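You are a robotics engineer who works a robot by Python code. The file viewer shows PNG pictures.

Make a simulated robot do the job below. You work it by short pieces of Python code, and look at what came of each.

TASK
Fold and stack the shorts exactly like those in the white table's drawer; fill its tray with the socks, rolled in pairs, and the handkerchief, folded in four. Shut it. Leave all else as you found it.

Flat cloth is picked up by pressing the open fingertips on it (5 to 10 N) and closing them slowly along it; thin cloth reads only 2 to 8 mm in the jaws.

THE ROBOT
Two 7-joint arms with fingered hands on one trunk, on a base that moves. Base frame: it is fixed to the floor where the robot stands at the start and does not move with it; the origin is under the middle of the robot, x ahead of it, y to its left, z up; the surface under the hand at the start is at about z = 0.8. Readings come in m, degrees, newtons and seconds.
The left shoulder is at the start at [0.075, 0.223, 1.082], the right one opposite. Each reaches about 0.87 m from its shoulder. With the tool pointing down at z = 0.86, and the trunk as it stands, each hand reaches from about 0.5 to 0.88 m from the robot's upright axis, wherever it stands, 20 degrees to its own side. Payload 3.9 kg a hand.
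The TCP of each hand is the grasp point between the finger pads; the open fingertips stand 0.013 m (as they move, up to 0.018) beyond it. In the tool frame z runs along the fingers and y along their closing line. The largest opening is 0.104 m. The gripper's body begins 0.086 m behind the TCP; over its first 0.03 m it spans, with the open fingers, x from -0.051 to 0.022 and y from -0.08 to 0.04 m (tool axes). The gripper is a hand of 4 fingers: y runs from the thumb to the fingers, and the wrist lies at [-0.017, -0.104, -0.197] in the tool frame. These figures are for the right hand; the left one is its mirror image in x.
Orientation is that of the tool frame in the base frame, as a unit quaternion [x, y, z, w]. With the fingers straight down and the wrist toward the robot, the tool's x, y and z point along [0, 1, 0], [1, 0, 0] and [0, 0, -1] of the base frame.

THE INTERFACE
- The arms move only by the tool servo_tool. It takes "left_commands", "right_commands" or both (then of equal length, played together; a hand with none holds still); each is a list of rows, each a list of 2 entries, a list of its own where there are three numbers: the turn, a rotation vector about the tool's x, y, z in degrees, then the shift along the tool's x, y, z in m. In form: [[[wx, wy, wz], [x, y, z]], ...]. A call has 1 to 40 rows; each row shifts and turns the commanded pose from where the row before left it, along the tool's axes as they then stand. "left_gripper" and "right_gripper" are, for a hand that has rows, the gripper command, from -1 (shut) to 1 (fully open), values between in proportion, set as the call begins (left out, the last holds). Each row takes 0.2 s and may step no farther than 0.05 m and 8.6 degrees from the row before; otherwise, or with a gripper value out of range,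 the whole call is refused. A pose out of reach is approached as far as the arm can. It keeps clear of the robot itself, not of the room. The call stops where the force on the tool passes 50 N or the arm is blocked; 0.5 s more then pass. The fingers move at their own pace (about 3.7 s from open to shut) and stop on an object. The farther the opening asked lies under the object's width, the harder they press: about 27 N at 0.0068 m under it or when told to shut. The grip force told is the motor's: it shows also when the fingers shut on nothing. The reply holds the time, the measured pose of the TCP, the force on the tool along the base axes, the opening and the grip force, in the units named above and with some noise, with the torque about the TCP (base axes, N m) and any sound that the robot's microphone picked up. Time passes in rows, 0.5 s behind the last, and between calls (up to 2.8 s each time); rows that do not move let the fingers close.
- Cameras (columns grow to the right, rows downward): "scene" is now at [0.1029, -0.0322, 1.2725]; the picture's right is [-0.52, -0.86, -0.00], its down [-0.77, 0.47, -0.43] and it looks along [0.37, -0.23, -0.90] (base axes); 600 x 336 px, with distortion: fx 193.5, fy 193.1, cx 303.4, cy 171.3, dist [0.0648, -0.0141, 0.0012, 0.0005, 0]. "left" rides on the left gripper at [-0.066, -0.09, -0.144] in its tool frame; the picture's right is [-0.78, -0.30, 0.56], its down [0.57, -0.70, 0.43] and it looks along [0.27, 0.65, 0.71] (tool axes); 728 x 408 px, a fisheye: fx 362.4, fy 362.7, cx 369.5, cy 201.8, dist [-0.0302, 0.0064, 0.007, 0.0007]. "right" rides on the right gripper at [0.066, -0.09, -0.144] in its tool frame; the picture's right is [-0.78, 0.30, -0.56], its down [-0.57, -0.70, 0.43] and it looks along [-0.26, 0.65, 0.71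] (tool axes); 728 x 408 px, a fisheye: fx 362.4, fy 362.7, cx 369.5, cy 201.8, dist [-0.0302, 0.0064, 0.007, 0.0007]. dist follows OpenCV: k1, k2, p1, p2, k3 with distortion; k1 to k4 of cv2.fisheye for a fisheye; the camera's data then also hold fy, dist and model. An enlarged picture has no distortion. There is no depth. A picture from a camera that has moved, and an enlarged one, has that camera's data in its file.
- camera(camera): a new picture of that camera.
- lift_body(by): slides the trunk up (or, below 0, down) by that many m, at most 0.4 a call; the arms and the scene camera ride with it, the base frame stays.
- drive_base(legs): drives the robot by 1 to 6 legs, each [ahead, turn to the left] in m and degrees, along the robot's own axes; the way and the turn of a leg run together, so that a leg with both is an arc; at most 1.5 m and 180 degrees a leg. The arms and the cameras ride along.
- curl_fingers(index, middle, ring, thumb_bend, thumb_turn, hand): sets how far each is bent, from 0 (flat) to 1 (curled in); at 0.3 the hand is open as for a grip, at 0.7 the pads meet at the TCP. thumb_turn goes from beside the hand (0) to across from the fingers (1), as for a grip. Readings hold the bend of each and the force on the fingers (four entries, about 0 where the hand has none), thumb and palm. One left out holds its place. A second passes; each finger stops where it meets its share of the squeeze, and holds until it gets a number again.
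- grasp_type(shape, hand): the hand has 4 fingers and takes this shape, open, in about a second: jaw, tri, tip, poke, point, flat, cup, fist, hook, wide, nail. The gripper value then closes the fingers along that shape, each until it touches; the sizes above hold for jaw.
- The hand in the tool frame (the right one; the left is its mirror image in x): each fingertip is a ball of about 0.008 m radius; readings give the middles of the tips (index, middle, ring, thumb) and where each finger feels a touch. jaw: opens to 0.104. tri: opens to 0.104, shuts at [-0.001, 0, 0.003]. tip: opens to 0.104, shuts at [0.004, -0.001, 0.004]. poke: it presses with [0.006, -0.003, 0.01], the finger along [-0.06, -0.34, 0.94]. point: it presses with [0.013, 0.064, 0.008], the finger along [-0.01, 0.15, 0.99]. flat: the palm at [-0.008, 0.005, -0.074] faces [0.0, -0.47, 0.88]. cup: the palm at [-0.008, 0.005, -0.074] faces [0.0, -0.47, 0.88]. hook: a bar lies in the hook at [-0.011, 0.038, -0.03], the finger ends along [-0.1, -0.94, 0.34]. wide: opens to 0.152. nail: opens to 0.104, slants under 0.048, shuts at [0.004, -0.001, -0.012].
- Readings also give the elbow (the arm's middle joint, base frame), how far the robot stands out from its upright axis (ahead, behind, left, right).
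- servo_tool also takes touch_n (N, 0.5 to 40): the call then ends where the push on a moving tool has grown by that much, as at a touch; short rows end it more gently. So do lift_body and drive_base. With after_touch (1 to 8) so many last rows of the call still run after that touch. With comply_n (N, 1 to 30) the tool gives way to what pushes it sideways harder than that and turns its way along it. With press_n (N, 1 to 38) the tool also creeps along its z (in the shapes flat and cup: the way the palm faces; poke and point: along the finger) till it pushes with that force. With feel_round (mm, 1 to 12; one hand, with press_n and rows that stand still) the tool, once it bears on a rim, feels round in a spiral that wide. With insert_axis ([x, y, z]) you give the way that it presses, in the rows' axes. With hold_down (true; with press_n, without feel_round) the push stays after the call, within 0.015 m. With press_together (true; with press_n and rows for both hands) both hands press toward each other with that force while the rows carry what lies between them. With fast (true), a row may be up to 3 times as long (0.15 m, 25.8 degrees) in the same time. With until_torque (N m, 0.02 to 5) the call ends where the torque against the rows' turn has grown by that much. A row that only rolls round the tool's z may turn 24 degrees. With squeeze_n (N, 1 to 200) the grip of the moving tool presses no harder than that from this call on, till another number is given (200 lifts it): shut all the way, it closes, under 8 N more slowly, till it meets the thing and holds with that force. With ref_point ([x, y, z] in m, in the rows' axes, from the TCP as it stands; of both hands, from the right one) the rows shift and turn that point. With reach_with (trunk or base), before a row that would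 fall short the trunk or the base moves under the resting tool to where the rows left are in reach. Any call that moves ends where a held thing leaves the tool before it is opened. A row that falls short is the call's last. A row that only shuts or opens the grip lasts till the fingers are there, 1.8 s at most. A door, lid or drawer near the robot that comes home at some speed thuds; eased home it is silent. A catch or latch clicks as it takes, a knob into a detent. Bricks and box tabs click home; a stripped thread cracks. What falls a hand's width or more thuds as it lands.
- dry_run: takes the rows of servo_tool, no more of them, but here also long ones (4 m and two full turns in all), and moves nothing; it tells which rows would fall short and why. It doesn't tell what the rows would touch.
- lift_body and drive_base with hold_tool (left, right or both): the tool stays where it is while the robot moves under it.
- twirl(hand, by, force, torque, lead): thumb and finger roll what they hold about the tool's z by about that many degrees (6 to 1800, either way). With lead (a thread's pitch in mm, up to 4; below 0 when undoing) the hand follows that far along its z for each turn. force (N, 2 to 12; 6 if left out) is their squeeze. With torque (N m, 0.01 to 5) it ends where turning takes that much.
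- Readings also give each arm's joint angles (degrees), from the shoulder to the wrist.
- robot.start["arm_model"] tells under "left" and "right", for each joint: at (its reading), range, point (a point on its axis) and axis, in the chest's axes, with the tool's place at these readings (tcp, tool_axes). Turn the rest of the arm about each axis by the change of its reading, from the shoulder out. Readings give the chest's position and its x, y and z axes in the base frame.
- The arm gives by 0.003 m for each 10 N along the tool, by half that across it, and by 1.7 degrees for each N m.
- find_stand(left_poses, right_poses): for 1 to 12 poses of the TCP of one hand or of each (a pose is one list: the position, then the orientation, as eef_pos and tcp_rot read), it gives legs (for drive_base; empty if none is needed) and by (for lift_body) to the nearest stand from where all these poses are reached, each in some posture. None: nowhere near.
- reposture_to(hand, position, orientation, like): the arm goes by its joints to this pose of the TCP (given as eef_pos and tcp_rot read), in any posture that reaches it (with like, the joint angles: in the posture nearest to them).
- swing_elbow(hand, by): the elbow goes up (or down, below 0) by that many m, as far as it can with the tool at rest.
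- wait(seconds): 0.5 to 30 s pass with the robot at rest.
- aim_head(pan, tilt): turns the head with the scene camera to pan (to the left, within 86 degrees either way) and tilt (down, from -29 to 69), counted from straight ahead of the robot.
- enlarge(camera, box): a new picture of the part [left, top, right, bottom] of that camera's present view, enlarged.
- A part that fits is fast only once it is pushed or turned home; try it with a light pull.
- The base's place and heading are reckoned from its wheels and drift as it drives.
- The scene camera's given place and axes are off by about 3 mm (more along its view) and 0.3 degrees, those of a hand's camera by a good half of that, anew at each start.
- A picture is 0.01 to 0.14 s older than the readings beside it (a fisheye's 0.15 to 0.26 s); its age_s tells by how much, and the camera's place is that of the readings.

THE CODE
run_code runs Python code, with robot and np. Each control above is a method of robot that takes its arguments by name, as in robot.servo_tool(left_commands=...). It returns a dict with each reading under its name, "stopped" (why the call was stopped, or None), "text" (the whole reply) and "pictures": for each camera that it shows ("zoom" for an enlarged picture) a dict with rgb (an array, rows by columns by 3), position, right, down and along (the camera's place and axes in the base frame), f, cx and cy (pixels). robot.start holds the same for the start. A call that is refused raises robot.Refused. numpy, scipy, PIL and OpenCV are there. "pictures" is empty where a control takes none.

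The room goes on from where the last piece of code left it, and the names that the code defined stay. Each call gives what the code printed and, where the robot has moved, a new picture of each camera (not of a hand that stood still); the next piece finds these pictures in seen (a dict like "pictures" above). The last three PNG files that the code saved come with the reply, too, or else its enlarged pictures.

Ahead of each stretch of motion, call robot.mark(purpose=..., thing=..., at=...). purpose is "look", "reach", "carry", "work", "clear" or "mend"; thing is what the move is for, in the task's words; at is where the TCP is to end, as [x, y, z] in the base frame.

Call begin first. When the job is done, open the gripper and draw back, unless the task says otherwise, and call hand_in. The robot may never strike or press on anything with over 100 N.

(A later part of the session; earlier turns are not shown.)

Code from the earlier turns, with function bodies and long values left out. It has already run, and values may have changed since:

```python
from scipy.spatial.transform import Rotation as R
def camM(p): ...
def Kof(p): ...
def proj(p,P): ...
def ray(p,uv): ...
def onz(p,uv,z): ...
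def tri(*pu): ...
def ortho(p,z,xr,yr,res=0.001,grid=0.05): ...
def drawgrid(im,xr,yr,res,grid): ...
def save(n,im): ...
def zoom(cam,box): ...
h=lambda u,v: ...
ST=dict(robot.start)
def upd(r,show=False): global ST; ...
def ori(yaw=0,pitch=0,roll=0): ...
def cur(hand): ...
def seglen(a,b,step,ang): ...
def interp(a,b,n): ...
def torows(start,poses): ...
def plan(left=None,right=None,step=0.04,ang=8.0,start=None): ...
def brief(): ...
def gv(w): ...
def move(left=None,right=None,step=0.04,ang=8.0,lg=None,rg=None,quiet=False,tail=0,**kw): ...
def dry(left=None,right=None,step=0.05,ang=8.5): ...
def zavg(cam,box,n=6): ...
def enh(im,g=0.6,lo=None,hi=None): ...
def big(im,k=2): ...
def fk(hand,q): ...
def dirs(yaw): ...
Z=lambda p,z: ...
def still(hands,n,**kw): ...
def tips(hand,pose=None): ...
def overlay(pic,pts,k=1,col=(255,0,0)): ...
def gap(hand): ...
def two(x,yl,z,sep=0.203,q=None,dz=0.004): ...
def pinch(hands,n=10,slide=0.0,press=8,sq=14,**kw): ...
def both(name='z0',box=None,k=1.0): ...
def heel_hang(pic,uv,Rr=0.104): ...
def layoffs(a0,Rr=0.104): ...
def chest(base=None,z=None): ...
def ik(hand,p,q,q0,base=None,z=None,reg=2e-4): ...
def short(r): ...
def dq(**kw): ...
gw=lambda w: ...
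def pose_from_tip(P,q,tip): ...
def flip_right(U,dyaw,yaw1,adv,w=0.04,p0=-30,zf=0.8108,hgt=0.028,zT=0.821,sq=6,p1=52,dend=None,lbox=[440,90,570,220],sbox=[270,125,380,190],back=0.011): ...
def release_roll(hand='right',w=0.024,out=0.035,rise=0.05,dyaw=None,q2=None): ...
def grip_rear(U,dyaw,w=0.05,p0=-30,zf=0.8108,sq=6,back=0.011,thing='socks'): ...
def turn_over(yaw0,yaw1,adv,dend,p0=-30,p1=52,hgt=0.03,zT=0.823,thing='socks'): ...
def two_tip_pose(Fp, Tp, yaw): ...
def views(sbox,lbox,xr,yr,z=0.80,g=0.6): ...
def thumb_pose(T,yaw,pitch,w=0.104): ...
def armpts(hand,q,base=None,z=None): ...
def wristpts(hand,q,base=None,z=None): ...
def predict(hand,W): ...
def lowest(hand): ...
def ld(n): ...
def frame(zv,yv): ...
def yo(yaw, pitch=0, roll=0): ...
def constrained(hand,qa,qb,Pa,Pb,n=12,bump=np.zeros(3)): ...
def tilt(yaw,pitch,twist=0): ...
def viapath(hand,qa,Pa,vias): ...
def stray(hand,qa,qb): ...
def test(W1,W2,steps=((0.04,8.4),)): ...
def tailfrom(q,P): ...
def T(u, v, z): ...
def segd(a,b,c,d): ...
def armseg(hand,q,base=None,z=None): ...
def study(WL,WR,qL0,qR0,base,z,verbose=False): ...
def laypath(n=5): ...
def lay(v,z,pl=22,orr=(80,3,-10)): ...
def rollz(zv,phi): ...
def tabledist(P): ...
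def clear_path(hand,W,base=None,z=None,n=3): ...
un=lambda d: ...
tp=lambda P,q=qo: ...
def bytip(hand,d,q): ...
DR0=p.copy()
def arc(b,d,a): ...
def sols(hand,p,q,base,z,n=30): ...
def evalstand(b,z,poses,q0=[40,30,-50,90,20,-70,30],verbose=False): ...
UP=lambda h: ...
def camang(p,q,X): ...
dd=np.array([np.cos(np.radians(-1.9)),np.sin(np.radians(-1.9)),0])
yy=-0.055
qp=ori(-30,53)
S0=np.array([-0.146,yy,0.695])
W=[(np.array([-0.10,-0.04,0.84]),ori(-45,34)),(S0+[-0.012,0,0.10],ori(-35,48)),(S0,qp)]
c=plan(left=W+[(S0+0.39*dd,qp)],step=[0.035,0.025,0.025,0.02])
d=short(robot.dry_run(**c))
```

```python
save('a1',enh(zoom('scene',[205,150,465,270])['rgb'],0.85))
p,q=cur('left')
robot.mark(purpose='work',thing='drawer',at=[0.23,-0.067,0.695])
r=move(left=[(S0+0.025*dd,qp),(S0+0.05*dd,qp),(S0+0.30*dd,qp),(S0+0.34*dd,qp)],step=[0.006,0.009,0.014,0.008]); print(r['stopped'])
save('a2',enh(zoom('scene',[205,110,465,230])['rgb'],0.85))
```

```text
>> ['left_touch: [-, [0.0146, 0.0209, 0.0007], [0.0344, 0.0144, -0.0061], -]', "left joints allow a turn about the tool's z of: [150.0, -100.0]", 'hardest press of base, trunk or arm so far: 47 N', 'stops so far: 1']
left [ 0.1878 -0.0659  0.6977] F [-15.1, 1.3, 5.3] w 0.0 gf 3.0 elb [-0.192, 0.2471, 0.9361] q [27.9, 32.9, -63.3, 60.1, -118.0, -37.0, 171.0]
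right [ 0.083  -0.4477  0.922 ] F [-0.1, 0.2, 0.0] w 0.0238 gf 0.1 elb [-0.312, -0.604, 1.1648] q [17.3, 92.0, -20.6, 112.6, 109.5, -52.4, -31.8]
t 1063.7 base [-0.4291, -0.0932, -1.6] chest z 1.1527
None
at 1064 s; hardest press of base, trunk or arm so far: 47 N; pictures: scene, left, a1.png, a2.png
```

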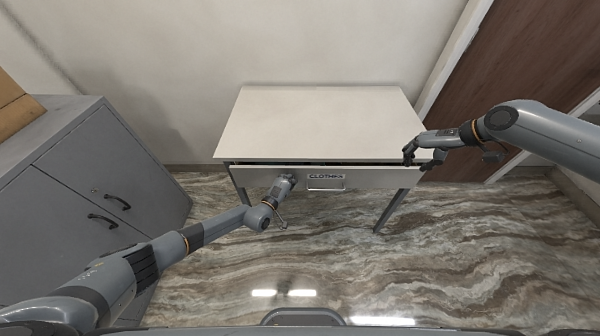

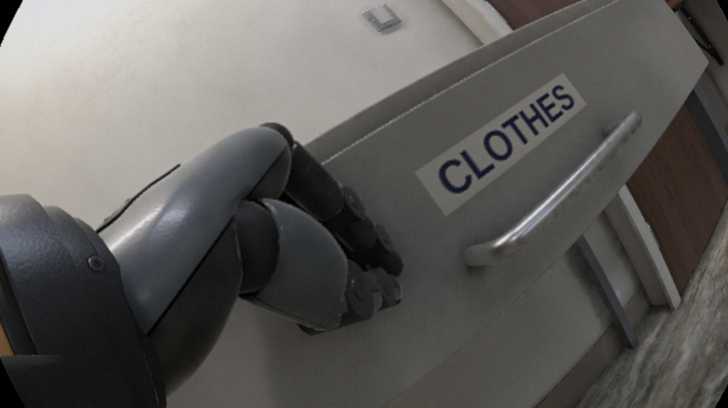

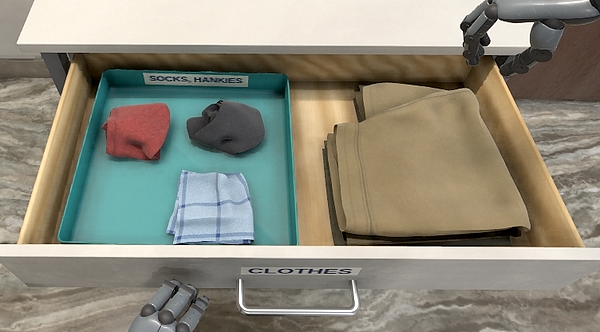

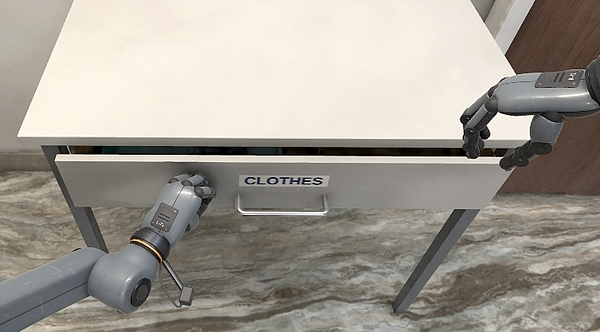

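```python
p,q=cur('left'); tgt=S0+0.395*dd
c=plan(left=[(tgt,qp)],step=0.004); d=short(robot.dry_run(**c)); print(len(c['left_commands']),d)
if 'every row' in d:
    r=move(left=[(tgt,qp)],step=0.004,touch_n=12); print(r['text'][-600:])
save('a2',enh(zoom('scene',[205,110,465,230])['rgb'],0.85))
```

```text
16 every row is in reach
  >> ['left_touch: [-, [0.0157, 0.0209, -0.0002], [0.0338, 0.013, -0.0068], -]', "left joints allow a turn about the tool's z of: [0.0, -170.0]", 'hardest press of base, trunk or arm so far: 47 N', 'stops so far: 1']
left [ 0.2234 -0.0675  0.6973] F [-16.4, 3.9, 3.3] w 0.0 gf 3.0 elb [-0.127, 0.221, 0.9798] q [46.3, 31.5, -93.5, 51.1, -89.3, -47.7, 171.2]
right [ 0.0831 -0.4473  0.9218] F [-0.1, 0.2, -0.5] w 0.0238 gf 0.0 elb [-0.312, -0.604, 1.1648] q [17.4, 92.0, -20.6, 112.6, 109.5, -52.4, -31.8]
t 1067.3 base [-0.4291, -0.0932, -1.6] chest z 1.1525
0112, 0.0206, 0.0041], [-0.0311, 0.0198, 0.0002], [0.0004, -0.0197, 0.0028]]
right_joint angles: [17.4, 92.0, -20.6, 112.6, 109.5, -52.4, -31.8]
right_elbow: [-0.312, -0.604, 1.1648]
left joints allow a turn about the tool's z of: [0.0, -170.0]
trunk travel left (down, up): [-0.606, 0.334]
robot x, y, heading: [-0.4291, -0.0932, -1.6]
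stands out: [0.67, 0.24, 0.39, 0.57]
chest position: [-0.4289, -0.0919, 1.1525]
chest axes: [[0.9996, -0.0268, 0.0022], [0.0268, 0.9996, -0.0004], [-0.0021, 0.0004, 1.0]]
head pan, tilt: [0.1, 50.0]
hardest press of base, trunk or arm so far: 47 N
stops so far: 1
at 1067 s; hardest press of base, trunk or arm so far: 47 N; pictures: scene, left, a2.png
```

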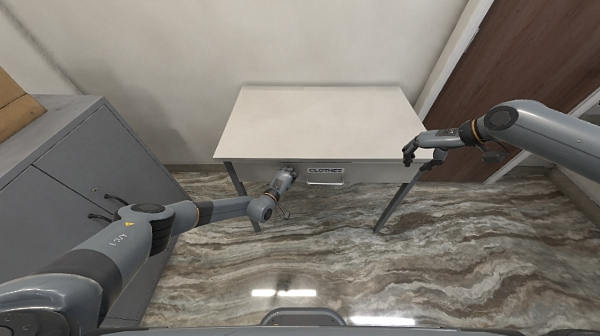

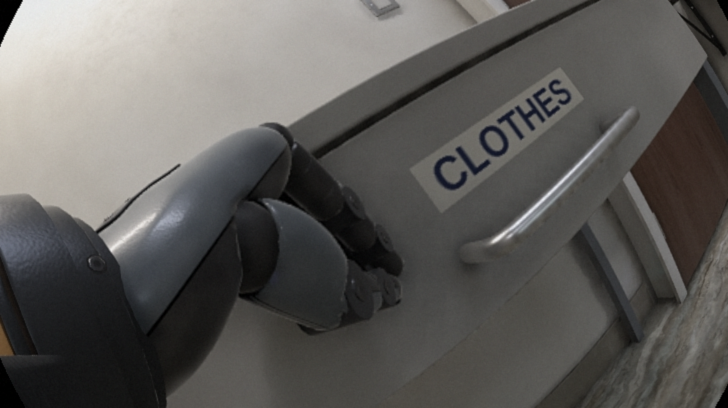

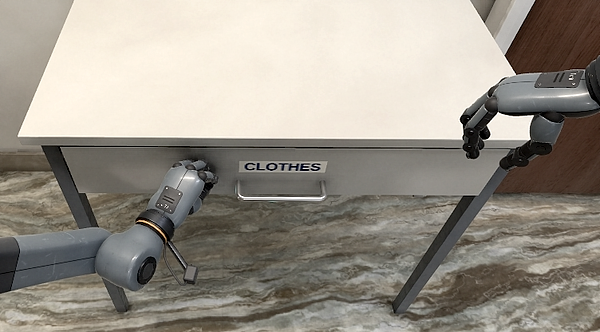

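```python
print(r['stopped']); print(r['text'][:500])
zs=zoom('scene',[205,130,465,230]); zl=zoom('left',[380,30,700,300])
save('a1',zl['rgb']); save('a2',enh(ortho(zs,0.667,(0.1,0.45),(-0.7,0.3),res=0.001),0.8))
print(DR0, S0+0.395*dd)
```

```text
None
t: 1067.3
left_eef_pos: [0.2234, -0.0675, 0.6973]
left_tcp_rot: [0.773, 0.455, 0.23, 0.379]
left_ft_force: [-16.4, 3.9, 3.3]
left_moment: [0.11, -0.2, 0.55]
left_gripper_width: 0.0
left_grip_force: 3.0
left_shape: jaw
left_bend: [0.7, 0.72, 0.74, 0.7, 1.0]
left_finger forces: [0.0, 4.3, 11.9, 0.1, 0.0, 0.0]
left_fingertips: [[-0.007, 0.0052, 0.0033], [0.0118, 0.0017, 0.0029], [0.0294, -0.0052, -0.0038], [0.0005, -0.0068, 0.003]]
left_touch: [-, [0.0157, 0.0209, -0.0002], [0.0338, 0.013, -0.0068]
[ 0.2131 -0.2074  0.6675] [ 0.2488 -0.0681  0.695 ]
at 1067 s; hardest press of base, trunk or arm so far: 47 N; pictures: a1.png, a2.png
```

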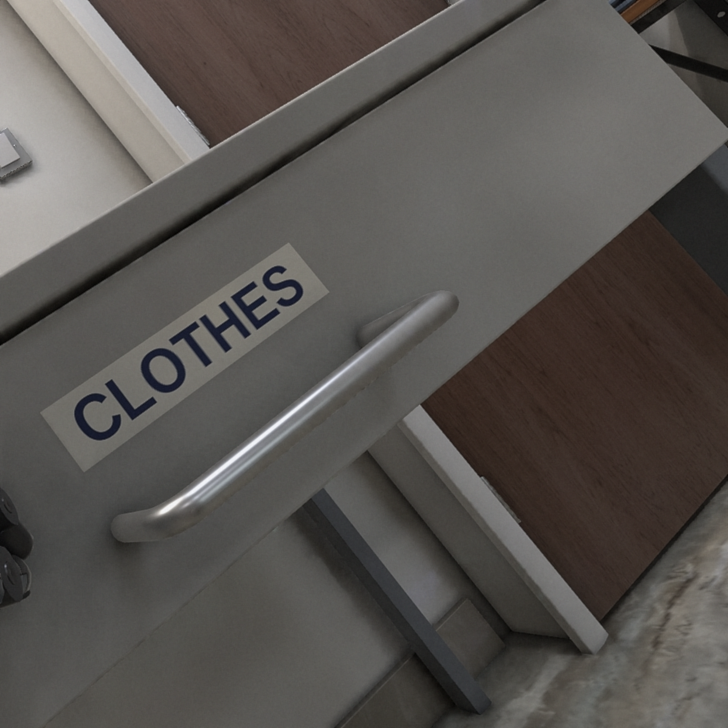

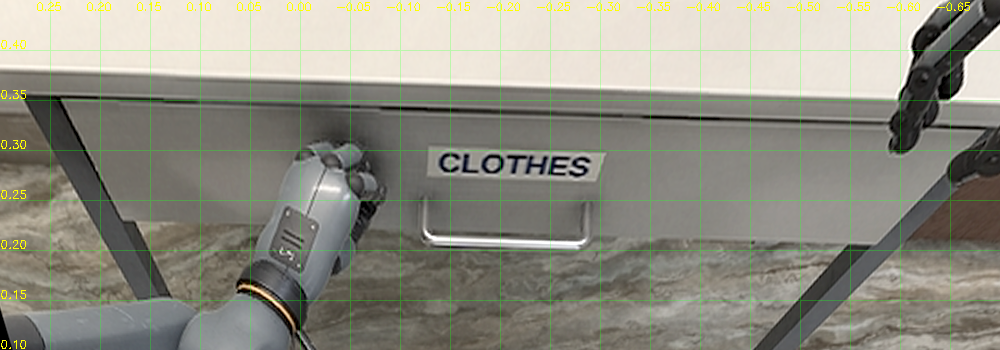

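```python
print([l for l in r['text'].split('\n') if not l.startswith('right_')][12:]); print([k for k in r])
p,q=cur('left')
print(robot.dry_run(**plan(left=[(p+0.02*dd,q)],step=0.003))['text'])
```

```text
['left_joint angles: [46.3, 31.5, -93.5, 51.1, -89.3, -47.7, 171.2]', 'left_elbow: [-0.127, 0.221, 0.9798]', "left joints allow a turn about the tool's z of: [0.0, -170.0]", 'trunk travel left (down, up): [-0.606, 0.334]', 'robot x, y, heading: [-0.4291, -0.0932, -1.6]', 'stands out: [0.67, 0.24, 0.39, 0.57]', 'chest position: [-0.4289, -0.0919, 1.1525]', 'chest axes: [[0.9996, -0.0268, 0.0022], [0.0268, 0.9996, -0.0004], [-0.0021, 0.0004, 1.0]]', 'head pan, tilt: [0.1, 50.0]', 'hardest press of base, trunk or arm so far: 47 N', 'stops so far: 1']
['stopped', 'text', 't', 'left_eef_pos', 'left_tcp_rot', 'left_ft_force', 'left_moment', 'left_gripper_width', 'left_grip_force', 'left_shape', 'left_bend', 'left_finger forces', 'left_fingertips', 'left_touch', 'left_joint angles', 'left_elbow', 'right_eef_pos', 'right_tcp_rot', 'right_ft_force', 'right_moment', 'right_gripper_width', 'right_grip_force', 'right_shape', 'right_bend', 'right_finger forces', 'right_fingertips', 'right_joint angles', 'right_elbow', "left joints allow a turn about the tool's z of", 'trunk travel left (down, up)', 'robot x, y, heading', 'stands out', 'chest position', 'chest axes', 'head pan, tilt', 'hardest press of base, trunk or arm so far', 'stops so far', 'pictures']
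left hand would fall short: row 3, 5, 7 (row 3: joint 7 at its end (1 is at the shoulder); short by 0.003 m and 0.0 degrees; another posture of the arm reaches the last pose; with reach_with the robot looks for a place from which the rows are in reach)
left fingertips at the last pose, as now bent (base frame): [[0.252, -0.079, 0.698], [0.259, -0.062, 0.697], [0.259, -0.042, 0.696], [0.249, -0.069, 0.69]]
at 1067 s; hardest press of base, trunk or arm so far: 47 N; pictures: scene
```

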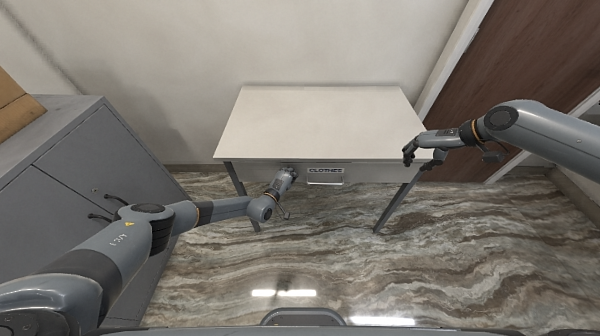

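```python
p,q=cur('left'); q2=q*R.from_euler('z',-10,degrees=True)
W=[(p+0.004*dd,q2),(p+0.024*dd,q2*R.from_euler('z',-3,degrees=True))]
c=plan(left=W,step=0.003,ang=4); d=short(robot.dry_run(**c)); print(len(c['left_commands']),d)
if 'every row' in d:
    r=move(left=W,step=0.003,ang=4,touch_n=12); print(r['stopped'],ST['left_finger forces'])
zs=zoom('scene',[205,130,465,230]); save('a2',enh(ortho(zs,0.667,(0.1,0.45),(-0.7,0.3),res=0.001),0.8))
```

```text
10 every row is in reach
STOPPED: stopped in row 10 (left hand): the force on the tool changed by as much as was asked; the commanded pose now lies on the row's line, as far along as the tool got
  >> ['left_touch: [-, [0.0144, 0.0222, 0.001], [0.0339, 0.0178, -0.004], -]', "left joints allow a turn about the tool's z of: [20.0, -150.0]", 'heard: click', 'hardest press of base, trunk or arm so far: 47 N', 'stops so far: 1', "stopped in row 10 (left hand): the force on the tool changed by as much as was asked; the commanded pose now lies on the row's line, as far along as the tool got"]
left [ 0.2354 -0.0718  0.6982] F [-9.1, 0.3, 2.0] w 0.0 gf 2.9 elb [-0.1441, 0.2111, 0.9581] q [40.7, 28.1, -83.0, 49.9, -87.1, -45.3, 169.6]
right [ 0.0843 -0.4476  0.9213] F [-0.2, 0.5, -0.1] w 0.0238 gf 0.1 elb [-0.3112, -0.6041, 1.165] q [17.4, 92.0, -20.7, 112.6, 109.5, -52.4, -31.8]
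t 1070.0 base [-0.4289, -0.0932, -1.6] chest z 1.1527
stopped in row 10 (left hand): the force on the tool changed by as much as was asked; the commanded pose now lies on the row's line, as far along as the tool got [0.1, 1.9, 6.5, 0.0, 0.0, 0.0]
at 1070 s; hardest press of base, trunk or arm so far: 47 N; pictures: scene, left, a2.png
```

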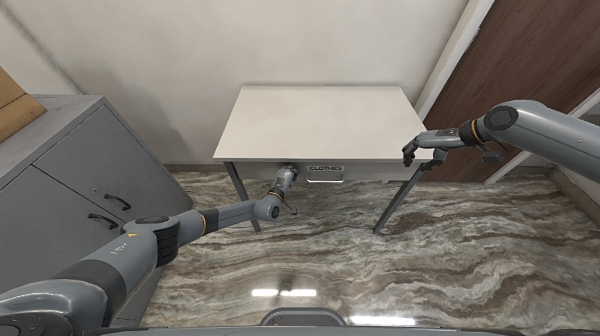

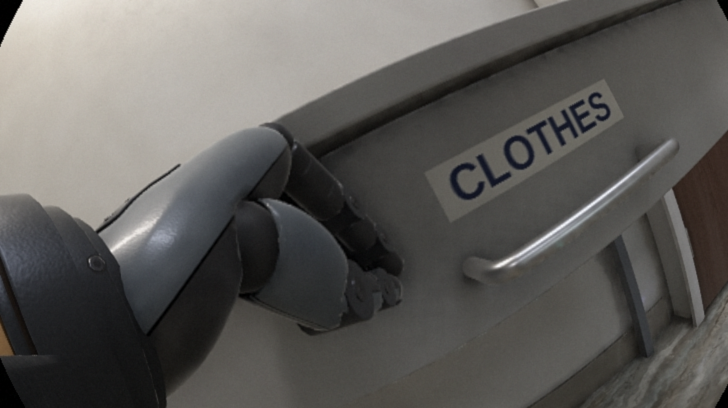

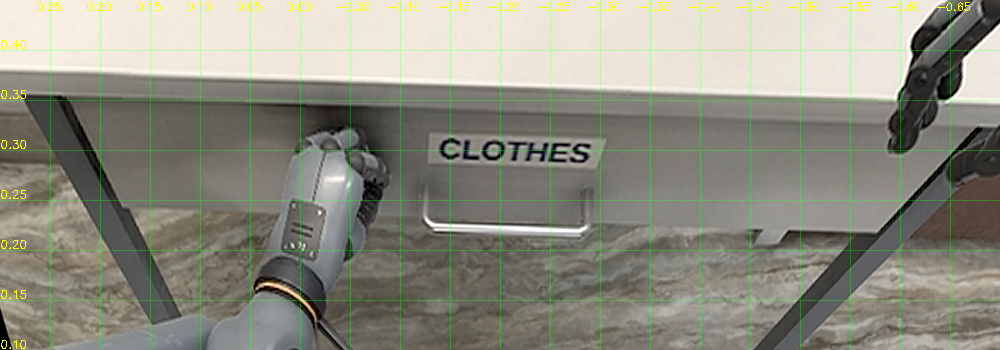

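```python
p,q=cur('left'); pr,qr=cur('right')
robot.mark(purpose='clear',thing='drawer',at=[0.03,0.0,0.78])
move(left=[(p-0.045*dd+UP(0.003),q)],step=0.015,quiet=True)
W=[(np.array([0.03,0.0,0.78]),ori(-30,40))]; WR=[(pr+[-0.04,0,0.01],qr)]
c=plan(left=W,right=WR,step=0.022); d=short(robot.dry_run(**c)); print(d)
if 'every row' in d: move(left=W,right=WR,step=0.022,lg=1,rg=1,squeeze_n=200,tail=8)
zs=zoom('scene',[190,70,480,240]); save('a1',enh(zs['rgb'],0.85)); save('a2',enh(ortho(zs,0.667,(0.1,0.45),(-0.7,0.3),res=0.001),0.8))
```

```text
>> ["left joints allow a turn about the tool's z of: [160.0, -140.0]", 'hardest press of base, trunk or arm so far: 47 N', 'stops so far: 1']
every row is in reach
  >> ['left_mean force: [-0.82, -0.44, 1.0]', 'right_mean force: [-0.14, 0.44, -0.1]', "left joints allow a turn about the tool's z of: [140.0, -180.0]", "right joints allow a turn about the tool's z of: [30.0, -170.0]", 'hardest press of base, trunk or arm so far: 47 N', 'stops so far: 1']
left [0.0298 0.0004 0.7805] F [-0.7, -0.4, 0.8] w 0.0992 gf 0.1 elb [-0.246, 0.3831, 1.0541] q [26.1, 71.1, -82.3, 113.4, -76.0, -41.2, 136.6]
right [ 0.0431 -0.4476  0.932 ] F [-0.2, 0.3, -0.2] w 0.0937 gf 0.1 elb [-0.34, -0.5941, 1.2398] q [4.3, 108.3, -12.8, 119.2, 125.5, -42.3, -38.6]
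t 1075.5 base [-0.429, -0.0932, -1.6] chest z 1.1527
at 1076 s; hardest press of base, trunk or arm so far: 47 N; pictures: scene, right, left, a1.png, a2.png
```

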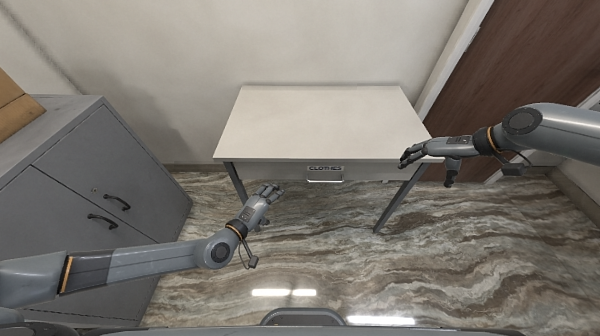

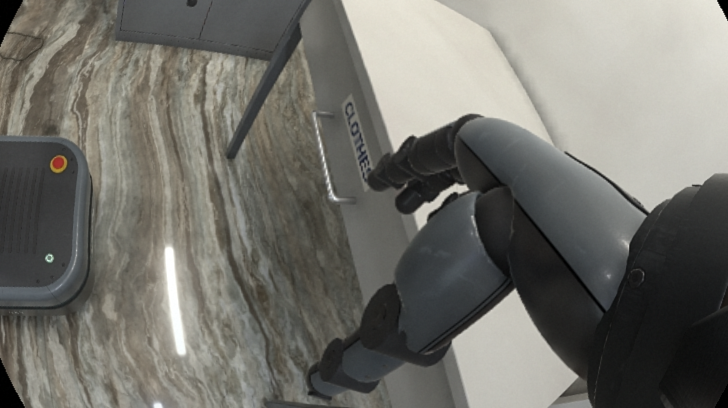

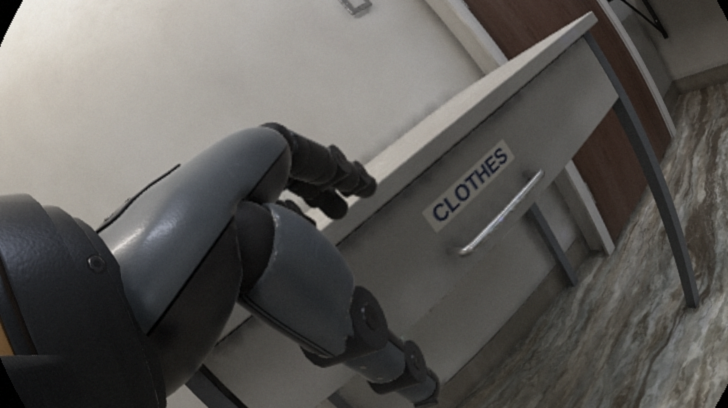

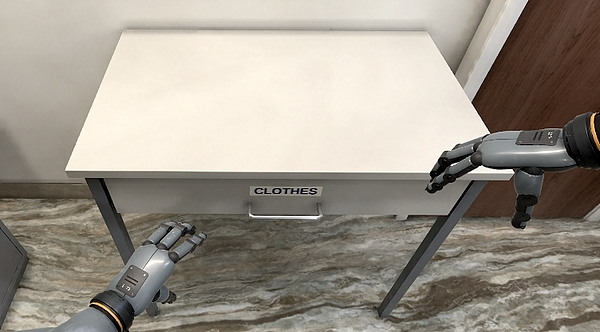

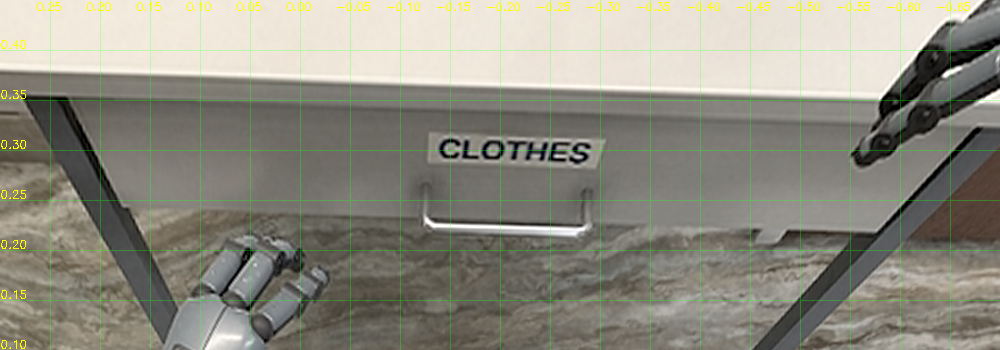

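Request:
hand_in()

```text
Handed in.
```

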